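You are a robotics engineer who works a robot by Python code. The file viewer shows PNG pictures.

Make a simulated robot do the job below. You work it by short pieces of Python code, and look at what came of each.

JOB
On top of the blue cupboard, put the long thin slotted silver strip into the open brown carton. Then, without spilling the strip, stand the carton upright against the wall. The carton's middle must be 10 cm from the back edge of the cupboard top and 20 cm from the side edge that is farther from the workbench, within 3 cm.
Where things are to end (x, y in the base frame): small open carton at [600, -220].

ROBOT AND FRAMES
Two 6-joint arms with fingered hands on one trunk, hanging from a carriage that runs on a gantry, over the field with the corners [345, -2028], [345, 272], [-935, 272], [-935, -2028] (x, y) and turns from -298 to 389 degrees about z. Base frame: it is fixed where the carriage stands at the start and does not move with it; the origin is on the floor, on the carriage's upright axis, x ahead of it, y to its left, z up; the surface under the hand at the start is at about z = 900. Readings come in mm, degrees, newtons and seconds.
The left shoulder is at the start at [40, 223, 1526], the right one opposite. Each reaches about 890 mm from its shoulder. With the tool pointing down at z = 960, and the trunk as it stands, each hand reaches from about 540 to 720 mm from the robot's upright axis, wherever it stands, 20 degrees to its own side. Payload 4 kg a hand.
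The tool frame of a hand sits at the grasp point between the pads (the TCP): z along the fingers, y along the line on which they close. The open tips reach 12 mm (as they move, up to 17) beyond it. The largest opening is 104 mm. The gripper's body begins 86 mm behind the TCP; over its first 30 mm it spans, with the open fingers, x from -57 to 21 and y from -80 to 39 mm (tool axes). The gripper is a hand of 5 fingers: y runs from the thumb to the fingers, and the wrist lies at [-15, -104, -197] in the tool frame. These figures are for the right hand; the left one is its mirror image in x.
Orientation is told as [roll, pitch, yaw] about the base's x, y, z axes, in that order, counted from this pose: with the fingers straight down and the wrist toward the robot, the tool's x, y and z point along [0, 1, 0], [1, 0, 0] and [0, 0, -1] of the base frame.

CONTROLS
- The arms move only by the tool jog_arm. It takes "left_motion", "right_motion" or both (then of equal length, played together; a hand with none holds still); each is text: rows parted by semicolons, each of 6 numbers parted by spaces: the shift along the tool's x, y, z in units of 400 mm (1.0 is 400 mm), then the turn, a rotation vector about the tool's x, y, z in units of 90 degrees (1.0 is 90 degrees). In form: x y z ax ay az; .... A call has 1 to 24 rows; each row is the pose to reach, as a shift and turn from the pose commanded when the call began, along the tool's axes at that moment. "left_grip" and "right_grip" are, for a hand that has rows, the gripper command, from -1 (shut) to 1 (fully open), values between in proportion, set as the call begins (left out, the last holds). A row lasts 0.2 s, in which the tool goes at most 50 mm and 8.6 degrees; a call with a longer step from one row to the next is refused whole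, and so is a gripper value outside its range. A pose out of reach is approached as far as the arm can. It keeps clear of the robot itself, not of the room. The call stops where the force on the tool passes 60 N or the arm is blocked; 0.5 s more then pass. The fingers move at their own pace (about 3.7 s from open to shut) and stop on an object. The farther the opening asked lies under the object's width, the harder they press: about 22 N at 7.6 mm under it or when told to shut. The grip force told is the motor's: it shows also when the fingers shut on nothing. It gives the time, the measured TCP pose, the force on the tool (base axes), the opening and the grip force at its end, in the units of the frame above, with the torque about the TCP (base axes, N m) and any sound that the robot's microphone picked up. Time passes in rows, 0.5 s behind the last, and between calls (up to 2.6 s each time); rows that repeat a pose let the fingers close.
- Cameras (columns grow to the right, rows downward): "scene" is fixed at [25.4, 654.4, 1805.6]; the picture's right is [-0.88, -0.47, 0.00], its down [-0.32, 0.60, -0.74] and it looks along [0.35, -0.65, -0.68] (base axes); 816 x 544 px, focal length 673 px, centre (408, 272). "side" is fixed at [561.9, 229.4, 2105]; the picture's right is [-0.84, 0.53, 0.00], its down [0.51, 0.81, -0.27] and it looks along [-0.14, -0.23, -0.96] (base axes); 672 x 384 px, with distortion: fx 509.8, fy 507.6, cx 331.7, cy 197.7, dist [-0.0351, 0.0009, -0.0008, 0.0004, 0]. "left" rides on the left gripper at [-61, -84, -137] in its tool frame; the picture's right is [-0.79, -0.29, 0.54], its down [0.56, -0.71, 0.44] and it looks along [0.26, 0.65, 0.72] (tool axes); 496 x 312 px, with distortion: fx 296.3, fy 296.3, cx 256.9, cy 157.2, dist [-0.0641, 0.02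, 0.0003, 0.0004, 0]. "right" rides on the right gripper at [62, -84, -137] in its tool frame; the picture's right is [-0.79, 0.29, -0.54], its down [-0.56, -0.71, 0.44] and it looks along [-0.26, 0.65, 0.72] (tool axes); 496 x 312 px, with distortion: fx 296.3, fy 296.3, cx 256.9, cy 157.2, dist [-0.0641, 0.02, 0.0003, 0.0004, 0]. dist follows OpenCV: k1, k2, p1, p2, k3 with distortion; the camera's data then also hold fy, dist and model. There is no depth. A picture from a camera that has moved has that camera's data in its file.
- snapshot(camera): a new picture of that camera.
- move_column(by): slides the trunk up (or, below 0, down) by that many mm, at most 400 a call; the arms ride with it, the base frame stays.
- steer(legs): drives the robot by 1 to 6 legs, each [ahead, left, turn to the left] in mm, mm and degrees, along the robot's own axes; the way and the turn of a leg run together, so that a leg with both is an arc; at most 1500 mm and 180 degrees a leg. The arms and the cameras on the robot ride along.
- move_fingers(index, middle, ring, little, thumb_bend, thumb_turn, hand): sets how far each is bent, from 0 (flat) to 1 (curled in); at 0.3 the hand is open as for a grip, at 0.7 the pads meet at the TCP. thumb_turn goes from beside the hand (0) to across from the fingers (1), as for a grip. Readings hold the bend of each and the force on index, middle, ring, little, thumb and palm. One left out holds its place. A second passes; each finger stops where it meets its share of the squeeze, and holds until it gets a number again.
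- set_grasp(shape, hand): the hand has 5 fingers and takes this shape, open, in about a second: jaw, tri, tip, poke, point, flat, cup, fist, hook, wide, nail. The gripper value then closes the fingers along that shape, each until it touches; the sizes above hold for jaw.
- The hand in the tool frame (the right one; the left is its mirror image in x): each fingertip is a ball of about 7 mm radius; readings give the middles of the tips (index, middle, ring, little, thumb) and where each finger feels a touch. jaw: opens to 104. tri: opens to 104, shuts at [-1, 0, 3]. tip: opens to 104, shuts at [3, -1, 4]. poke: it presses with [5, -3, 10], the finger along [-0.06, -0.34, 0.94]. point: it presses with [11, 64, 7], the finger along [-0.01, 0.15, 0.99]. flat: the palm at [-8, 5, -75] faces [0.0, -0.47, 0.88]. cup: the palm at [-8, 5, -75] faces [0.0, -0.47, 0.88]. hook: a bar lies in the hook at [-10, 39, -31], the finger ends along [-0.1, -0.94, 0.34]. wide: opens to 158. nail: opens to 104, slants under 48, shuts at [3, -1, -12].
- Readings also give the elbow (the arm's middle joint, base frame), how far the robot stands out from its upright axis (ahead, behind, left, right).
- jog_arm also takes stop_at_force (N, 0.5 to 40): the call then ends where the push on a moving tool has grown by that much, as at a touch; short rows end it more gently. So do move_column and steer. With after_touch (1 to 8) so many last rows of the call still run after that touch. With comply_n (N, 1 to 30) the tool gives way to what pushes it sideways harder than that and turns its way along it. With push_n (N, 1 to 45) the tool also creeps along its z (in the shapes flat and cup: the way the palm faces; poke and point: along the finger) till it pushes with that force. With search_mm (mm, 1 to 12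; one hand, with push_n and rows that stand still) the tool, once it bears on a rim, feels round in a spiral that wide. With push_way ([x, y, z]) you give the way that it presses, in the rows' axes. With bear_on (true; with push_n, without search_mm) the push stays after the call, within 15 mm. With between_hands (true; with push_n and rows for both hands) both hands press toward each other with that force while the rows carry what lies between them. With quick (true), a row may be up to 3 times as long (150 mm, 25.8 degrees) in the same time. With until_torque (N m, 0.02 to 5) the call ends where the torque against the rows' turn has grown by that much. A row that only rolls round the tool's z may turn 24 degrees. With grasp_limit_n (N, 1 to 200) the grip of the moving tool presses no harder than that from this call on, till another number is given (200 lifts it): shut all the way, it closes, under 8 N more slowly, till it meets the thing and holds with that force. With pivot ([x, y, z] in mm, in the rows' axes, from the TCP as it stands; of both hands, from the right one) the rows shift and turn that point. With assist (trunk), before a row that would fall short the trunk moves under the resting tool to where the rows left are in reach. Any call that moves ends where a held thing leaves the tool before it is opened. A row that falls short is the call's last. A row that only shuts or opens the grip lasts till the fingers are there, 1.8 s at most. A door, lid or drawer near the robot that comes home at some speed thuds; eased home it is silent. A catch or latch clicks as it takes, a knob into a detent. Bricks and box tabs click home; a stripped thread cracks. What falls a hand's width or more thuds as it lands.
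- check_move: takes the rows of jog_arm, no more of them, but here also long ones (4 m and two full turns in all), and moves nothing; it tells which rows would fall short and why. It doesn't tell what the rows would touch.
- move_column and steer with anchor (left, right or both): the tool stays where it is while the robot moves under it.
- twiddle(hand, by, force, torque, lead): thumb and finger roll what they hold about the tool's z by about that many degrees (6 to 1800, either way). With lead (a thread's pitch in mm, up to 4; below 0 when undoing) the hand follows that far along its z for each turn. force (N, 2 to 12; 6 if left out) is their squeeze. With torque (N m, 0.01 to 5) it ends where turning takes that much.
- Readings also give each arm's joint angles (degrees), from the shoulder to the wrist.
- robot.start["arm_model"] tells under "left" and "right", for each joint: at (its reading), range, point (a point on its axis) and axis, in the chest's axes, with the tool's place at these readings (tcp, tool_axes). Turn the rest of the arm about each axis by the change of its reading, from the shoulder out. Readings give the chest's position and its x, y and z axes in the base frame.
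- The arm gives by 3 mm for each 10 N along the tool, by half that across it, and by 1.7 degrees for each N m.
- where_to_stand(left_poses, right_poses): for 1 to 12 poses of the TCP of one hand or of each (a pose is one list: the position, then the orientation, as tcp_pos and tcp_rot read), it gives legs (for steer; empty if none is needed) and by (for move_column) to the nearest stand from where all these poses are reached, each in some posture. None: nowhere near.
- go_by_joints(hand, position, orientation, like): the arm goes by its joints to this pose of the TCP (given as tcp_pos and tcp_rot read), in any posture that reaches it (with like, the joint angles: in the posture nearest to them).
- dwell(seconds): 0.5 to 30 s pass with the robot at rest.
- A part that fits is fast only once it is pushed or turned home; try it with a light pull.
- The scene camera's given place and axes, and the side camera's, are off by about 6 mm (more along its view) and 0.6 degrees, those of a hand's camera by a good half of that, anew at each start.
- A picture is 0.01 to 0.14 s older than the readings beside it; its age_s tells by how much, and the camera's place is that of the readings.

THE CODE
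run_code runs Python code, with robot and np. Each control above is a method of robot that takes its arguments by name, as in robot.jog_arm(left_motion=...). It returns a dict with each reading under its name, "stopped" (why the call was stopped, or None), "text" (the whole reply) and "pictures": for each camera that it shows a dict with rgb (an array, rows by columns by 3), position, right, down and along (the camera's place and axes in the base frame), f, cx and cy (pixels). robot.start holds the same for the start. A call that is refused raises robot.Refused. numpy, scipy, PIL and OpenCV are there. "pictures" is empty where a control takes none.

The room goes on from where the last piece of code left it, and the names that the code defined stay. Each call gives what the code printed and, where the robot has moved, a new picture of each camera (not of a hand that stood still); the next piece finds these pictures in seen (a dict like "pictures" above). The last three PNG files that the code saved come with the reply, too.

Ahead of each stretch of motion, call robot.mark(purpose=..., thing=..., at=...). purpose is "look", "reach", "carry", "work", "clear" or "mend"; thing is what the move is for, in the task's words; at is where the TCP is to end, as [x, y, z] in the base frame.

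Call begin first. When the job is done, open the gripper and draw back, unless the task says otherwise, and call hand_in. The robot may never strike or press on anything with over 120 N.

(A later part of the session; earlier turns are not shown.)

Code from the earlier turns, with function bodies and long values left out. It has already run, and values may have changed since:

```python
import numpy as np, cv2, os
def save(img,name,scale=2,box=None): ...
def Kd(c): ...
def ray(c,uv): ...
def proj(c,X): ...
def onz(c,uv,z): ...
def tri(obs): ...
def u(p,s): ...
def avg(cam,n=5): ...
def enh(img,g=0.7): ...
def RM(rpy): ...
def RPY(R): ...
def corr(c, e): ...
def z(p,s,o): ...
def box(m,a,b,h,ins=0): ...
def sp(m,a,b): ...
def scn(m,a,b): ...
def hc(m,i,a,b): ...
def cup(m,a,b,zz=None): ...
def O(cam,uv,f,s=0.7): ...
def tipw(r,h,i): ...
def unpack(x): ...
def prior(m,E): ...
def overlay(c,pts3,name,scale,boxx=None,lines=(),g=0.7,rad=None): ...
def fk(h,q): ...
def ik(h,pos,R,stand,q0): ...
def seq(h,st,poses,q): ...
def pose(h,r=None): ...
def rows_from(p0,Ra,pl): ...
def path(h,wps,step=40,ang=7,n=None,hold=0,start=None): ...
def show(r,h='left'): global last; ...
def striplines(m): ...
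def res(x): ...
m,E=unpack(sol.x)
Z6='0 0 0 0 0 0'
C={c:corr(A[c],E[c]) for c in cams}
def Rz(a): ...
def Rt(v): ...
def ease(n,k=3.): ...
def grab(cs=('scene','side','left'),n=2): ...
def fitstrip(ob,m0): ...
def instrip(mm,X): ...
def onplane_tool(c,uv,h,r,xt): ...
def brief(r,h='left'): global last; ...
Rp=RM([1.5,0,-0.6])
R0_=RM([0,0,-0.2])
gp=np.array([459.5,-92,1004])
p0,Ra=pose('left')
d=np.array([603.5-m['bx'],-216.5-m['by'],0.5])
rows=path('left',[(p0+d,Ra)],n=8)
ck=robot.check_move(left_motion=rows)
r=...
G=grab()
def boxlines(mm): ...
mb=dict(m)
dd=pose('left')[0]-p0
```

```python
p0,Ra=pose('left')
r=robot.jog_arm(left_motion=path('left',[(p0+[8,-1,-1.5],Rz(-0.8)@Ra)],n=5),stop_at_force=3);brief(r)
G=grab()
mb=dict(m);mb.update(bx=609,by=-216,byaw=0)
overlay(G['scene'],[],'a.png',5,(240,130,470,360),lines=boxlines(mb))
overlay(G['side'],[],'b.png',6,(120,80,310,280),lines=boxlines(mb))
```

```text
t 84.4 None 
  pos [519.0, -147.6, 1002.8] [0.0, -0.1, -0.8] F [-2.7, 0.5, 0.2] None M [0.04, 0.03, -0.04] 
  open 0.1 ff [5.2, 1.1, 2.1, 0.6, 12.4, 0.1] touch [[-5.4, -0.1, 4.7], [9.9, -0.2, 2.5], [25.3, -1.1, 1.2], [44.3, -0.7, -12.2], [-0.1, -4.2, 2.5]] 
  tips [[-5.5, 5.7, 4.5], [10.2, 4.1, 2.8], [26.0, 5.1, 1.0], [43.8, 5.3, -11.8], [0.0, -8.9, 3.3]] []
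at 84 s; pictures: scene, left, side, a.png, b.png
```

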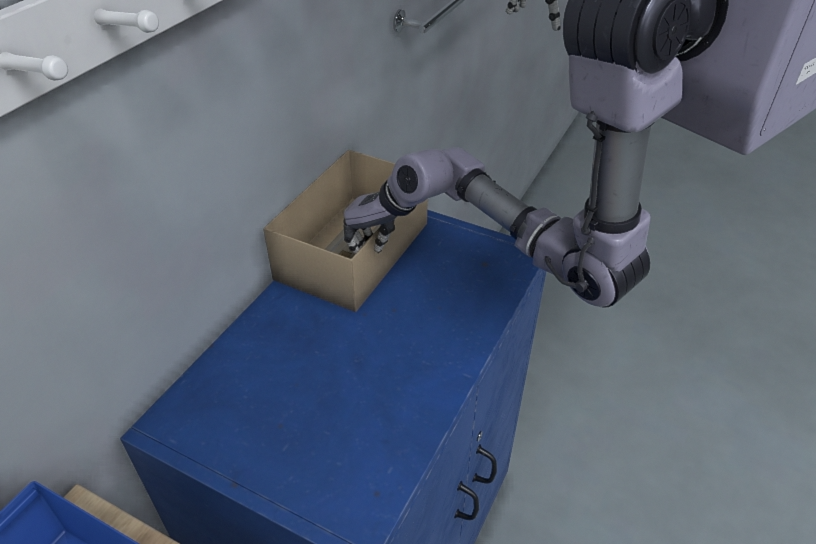

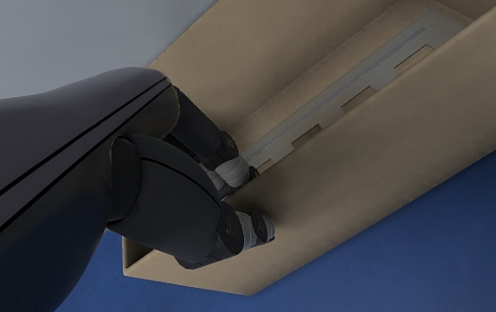

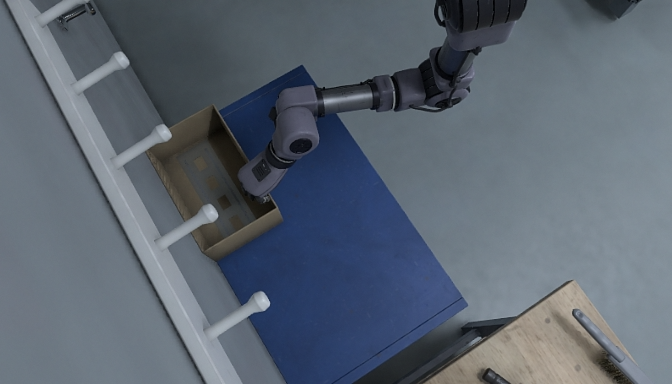

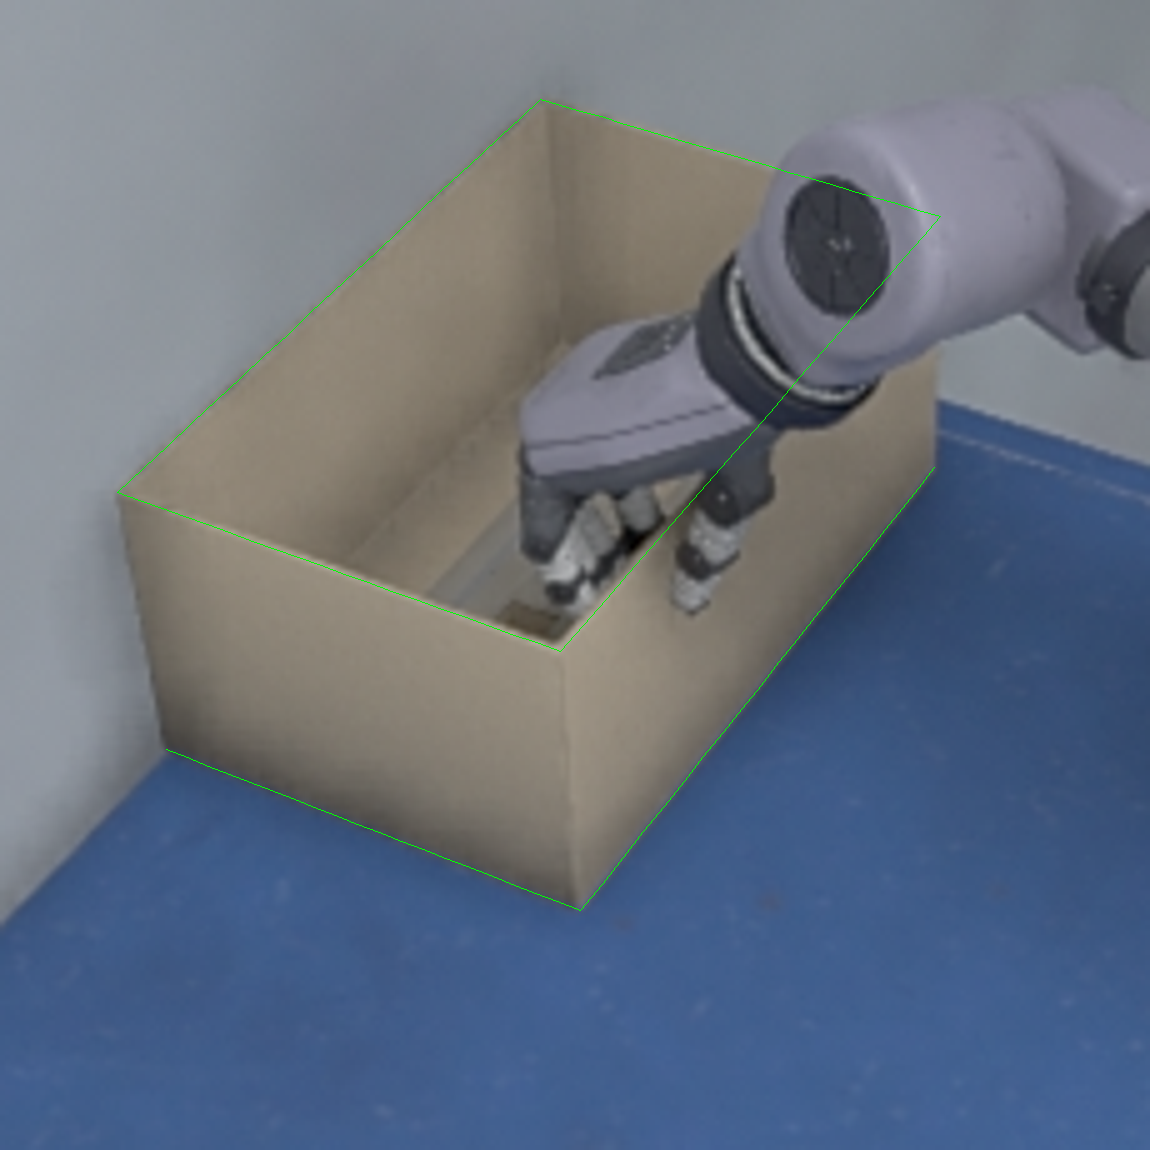

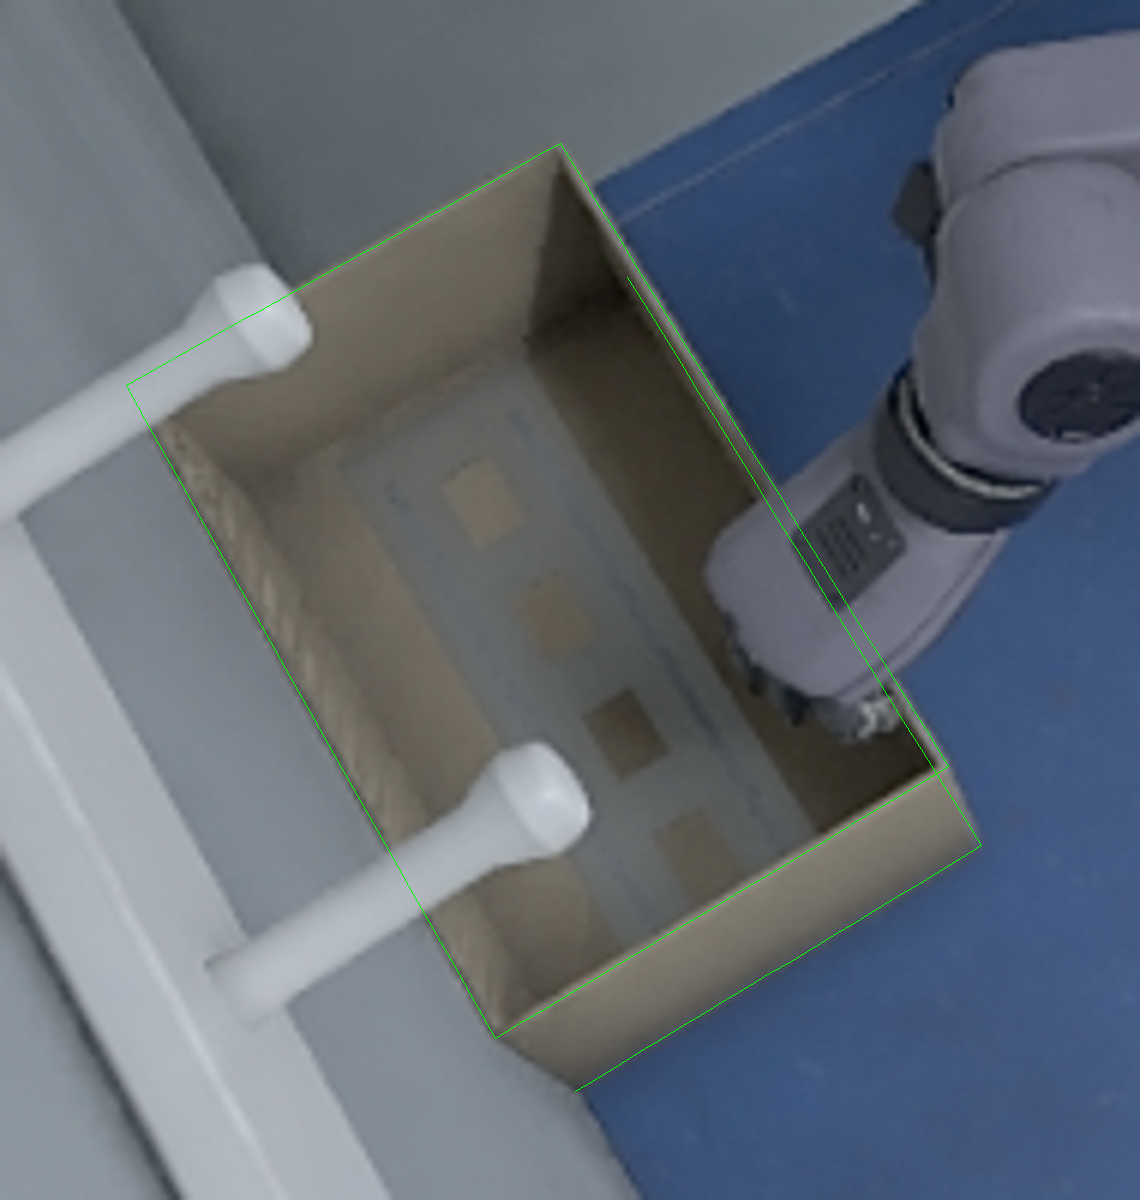

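```python
p0,Ra=pose('left');end=[440,-40,1110]
robot.mark(purpose='clear',thing='open brown carton',at=end)
rows='; '.join([Z6]*3)+'; '+path('left',[(p0+[-2,3,55],Ra),(end,RM([0,0,-3]))],step=30)
ck=robot.check_move(left_motion=rows);print(ck['text'])
if 'every row is in reach' in ck['text']:
    r=robot.jog_arm(left_motion=rows,left_grip=1);brief(r)
G=grab()
overlay(G['scene'],[],'a.png',5,(240,130,470,360),lines=boxlines(mb))
overlay(G['side'],[],'b.png',6,(120,80,310,280),lines=boxlines(mb))
print('from back edge',m['x1']-608.5,'from far side edge',-217-m['y0'])
```

```text
every row is in reach
left fingertips at the last pose, as now bent (base frame): [[446.0, -45.0, 1107.0], [447.0, -29.0, 1108.0], [448.0, -13.0, 1110.0], [449.0, 5.0, 1123.0], [432.0, -38.0, 1108.0]]
t 89.9 None 
  pos [441.9, -38.9, 1111.2] [-0.1, -0.3, -3.2] F [1.1, -0.1, -1.2] None M [-0.03, 0.01, -0.01] 
  open 95.0 ff [0.1, 0.0, 0.0, 0.0, 0.0, 0.0] touch None 
  tips [[-10.3, 57.8, 3.7], [9.7, 59.0, 3.5], [31.0, 59.3, 0.4], [55.1, 55.6, -18.0], [-0.5, -59.2, 0.7]] []
from back edge 92.8206645651627 from far side edge 192.38099798123199
at 91 s; pictures: scene, left, side, a.png, b.png
```

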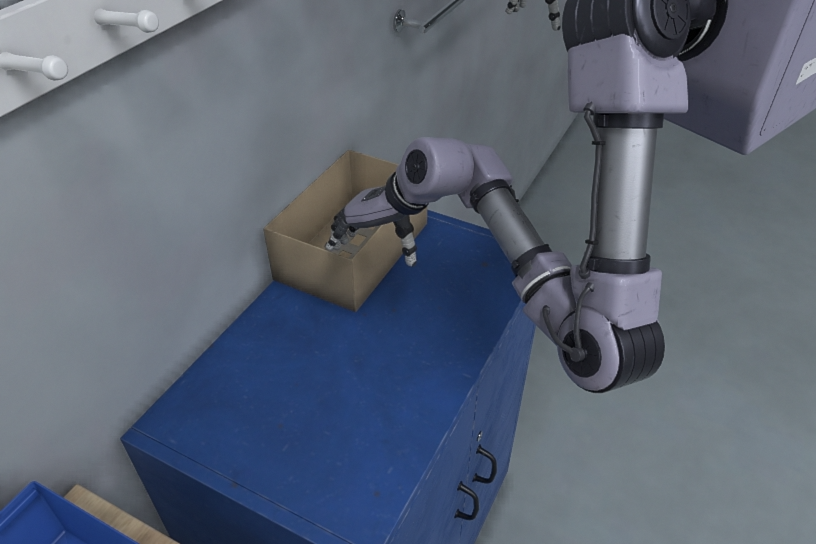

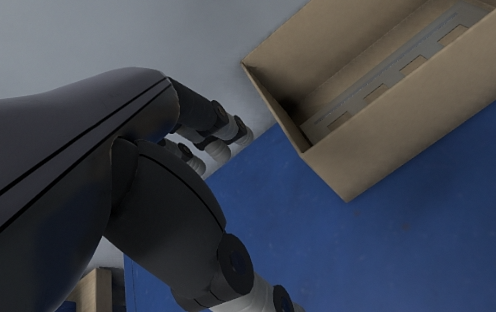

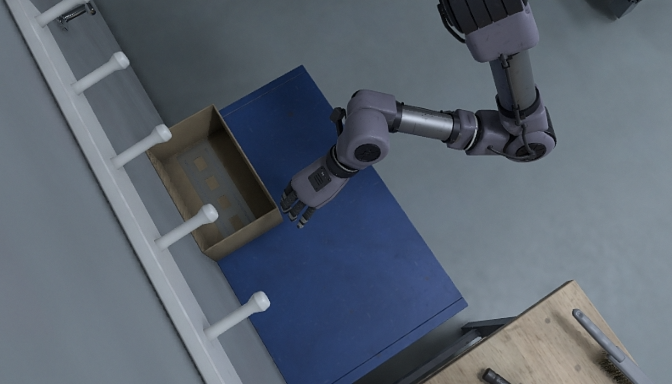

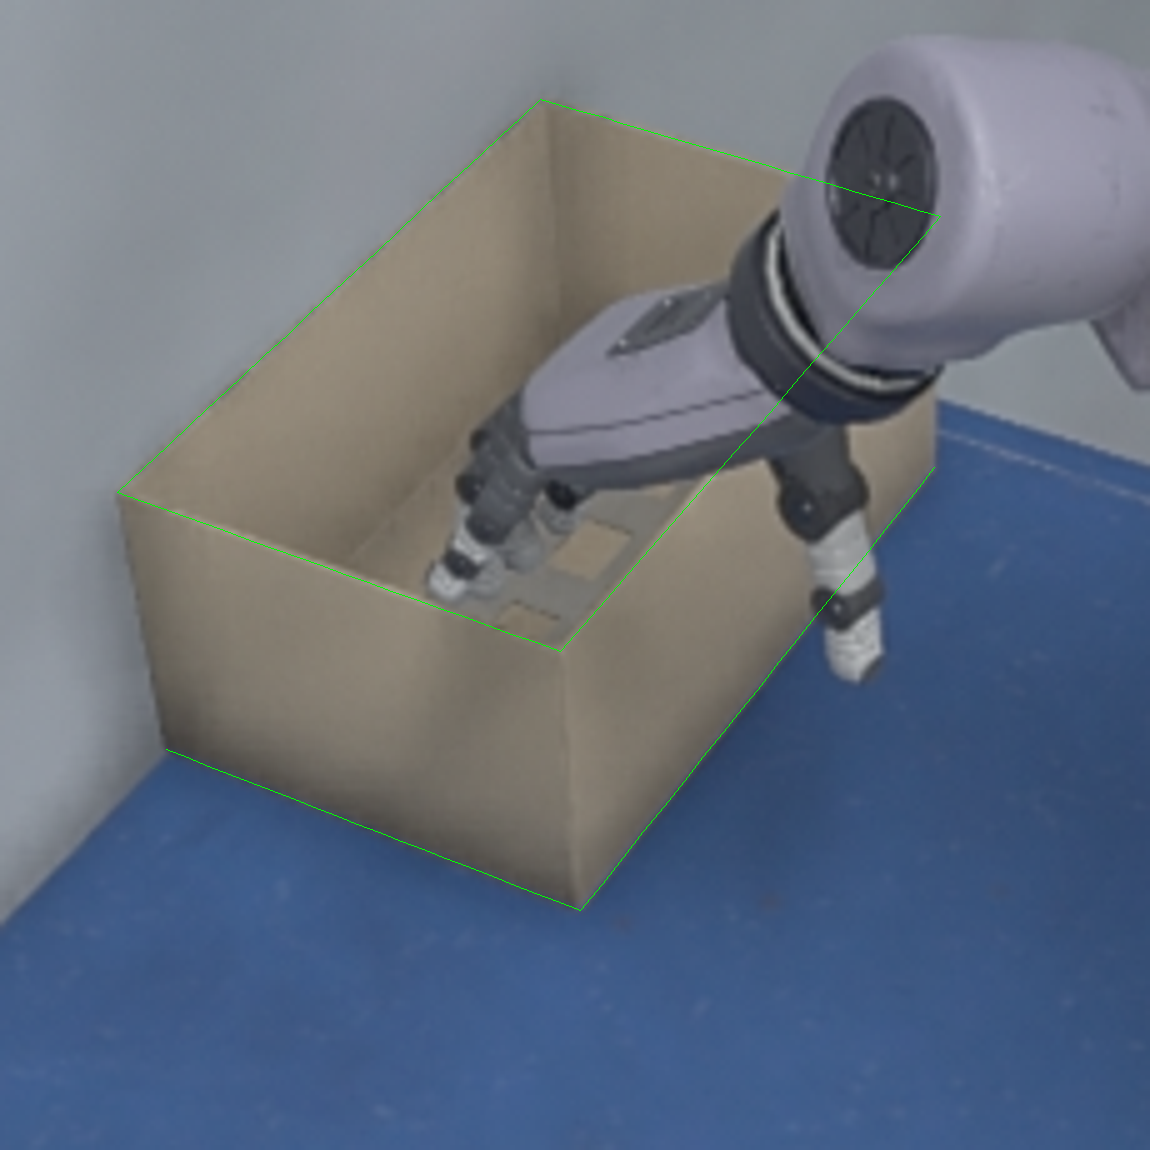

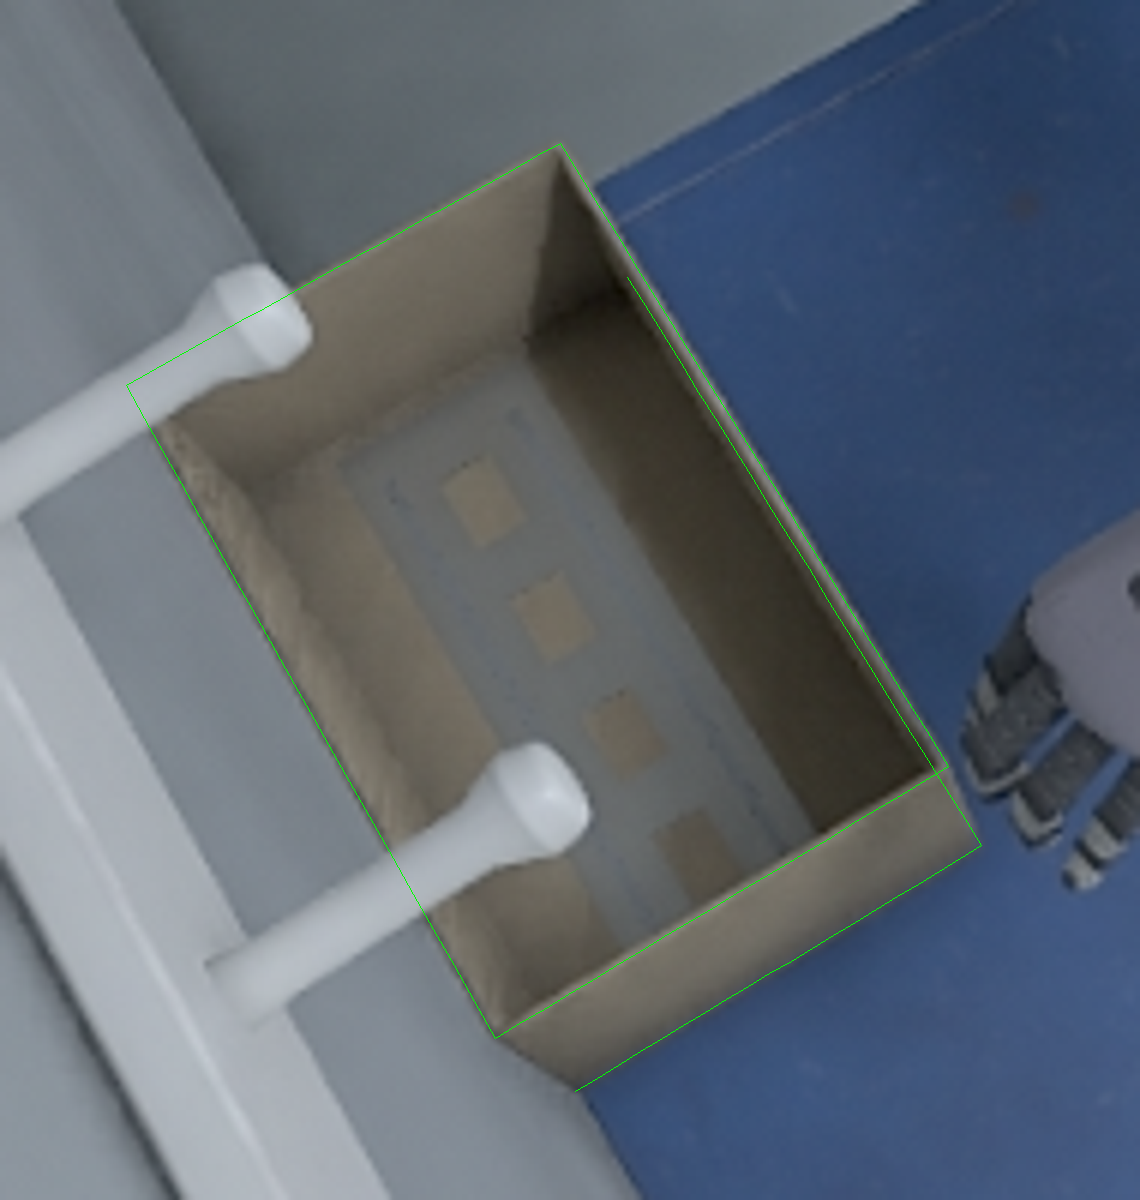

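Request:
hand_in()

```text
Handed in.
```

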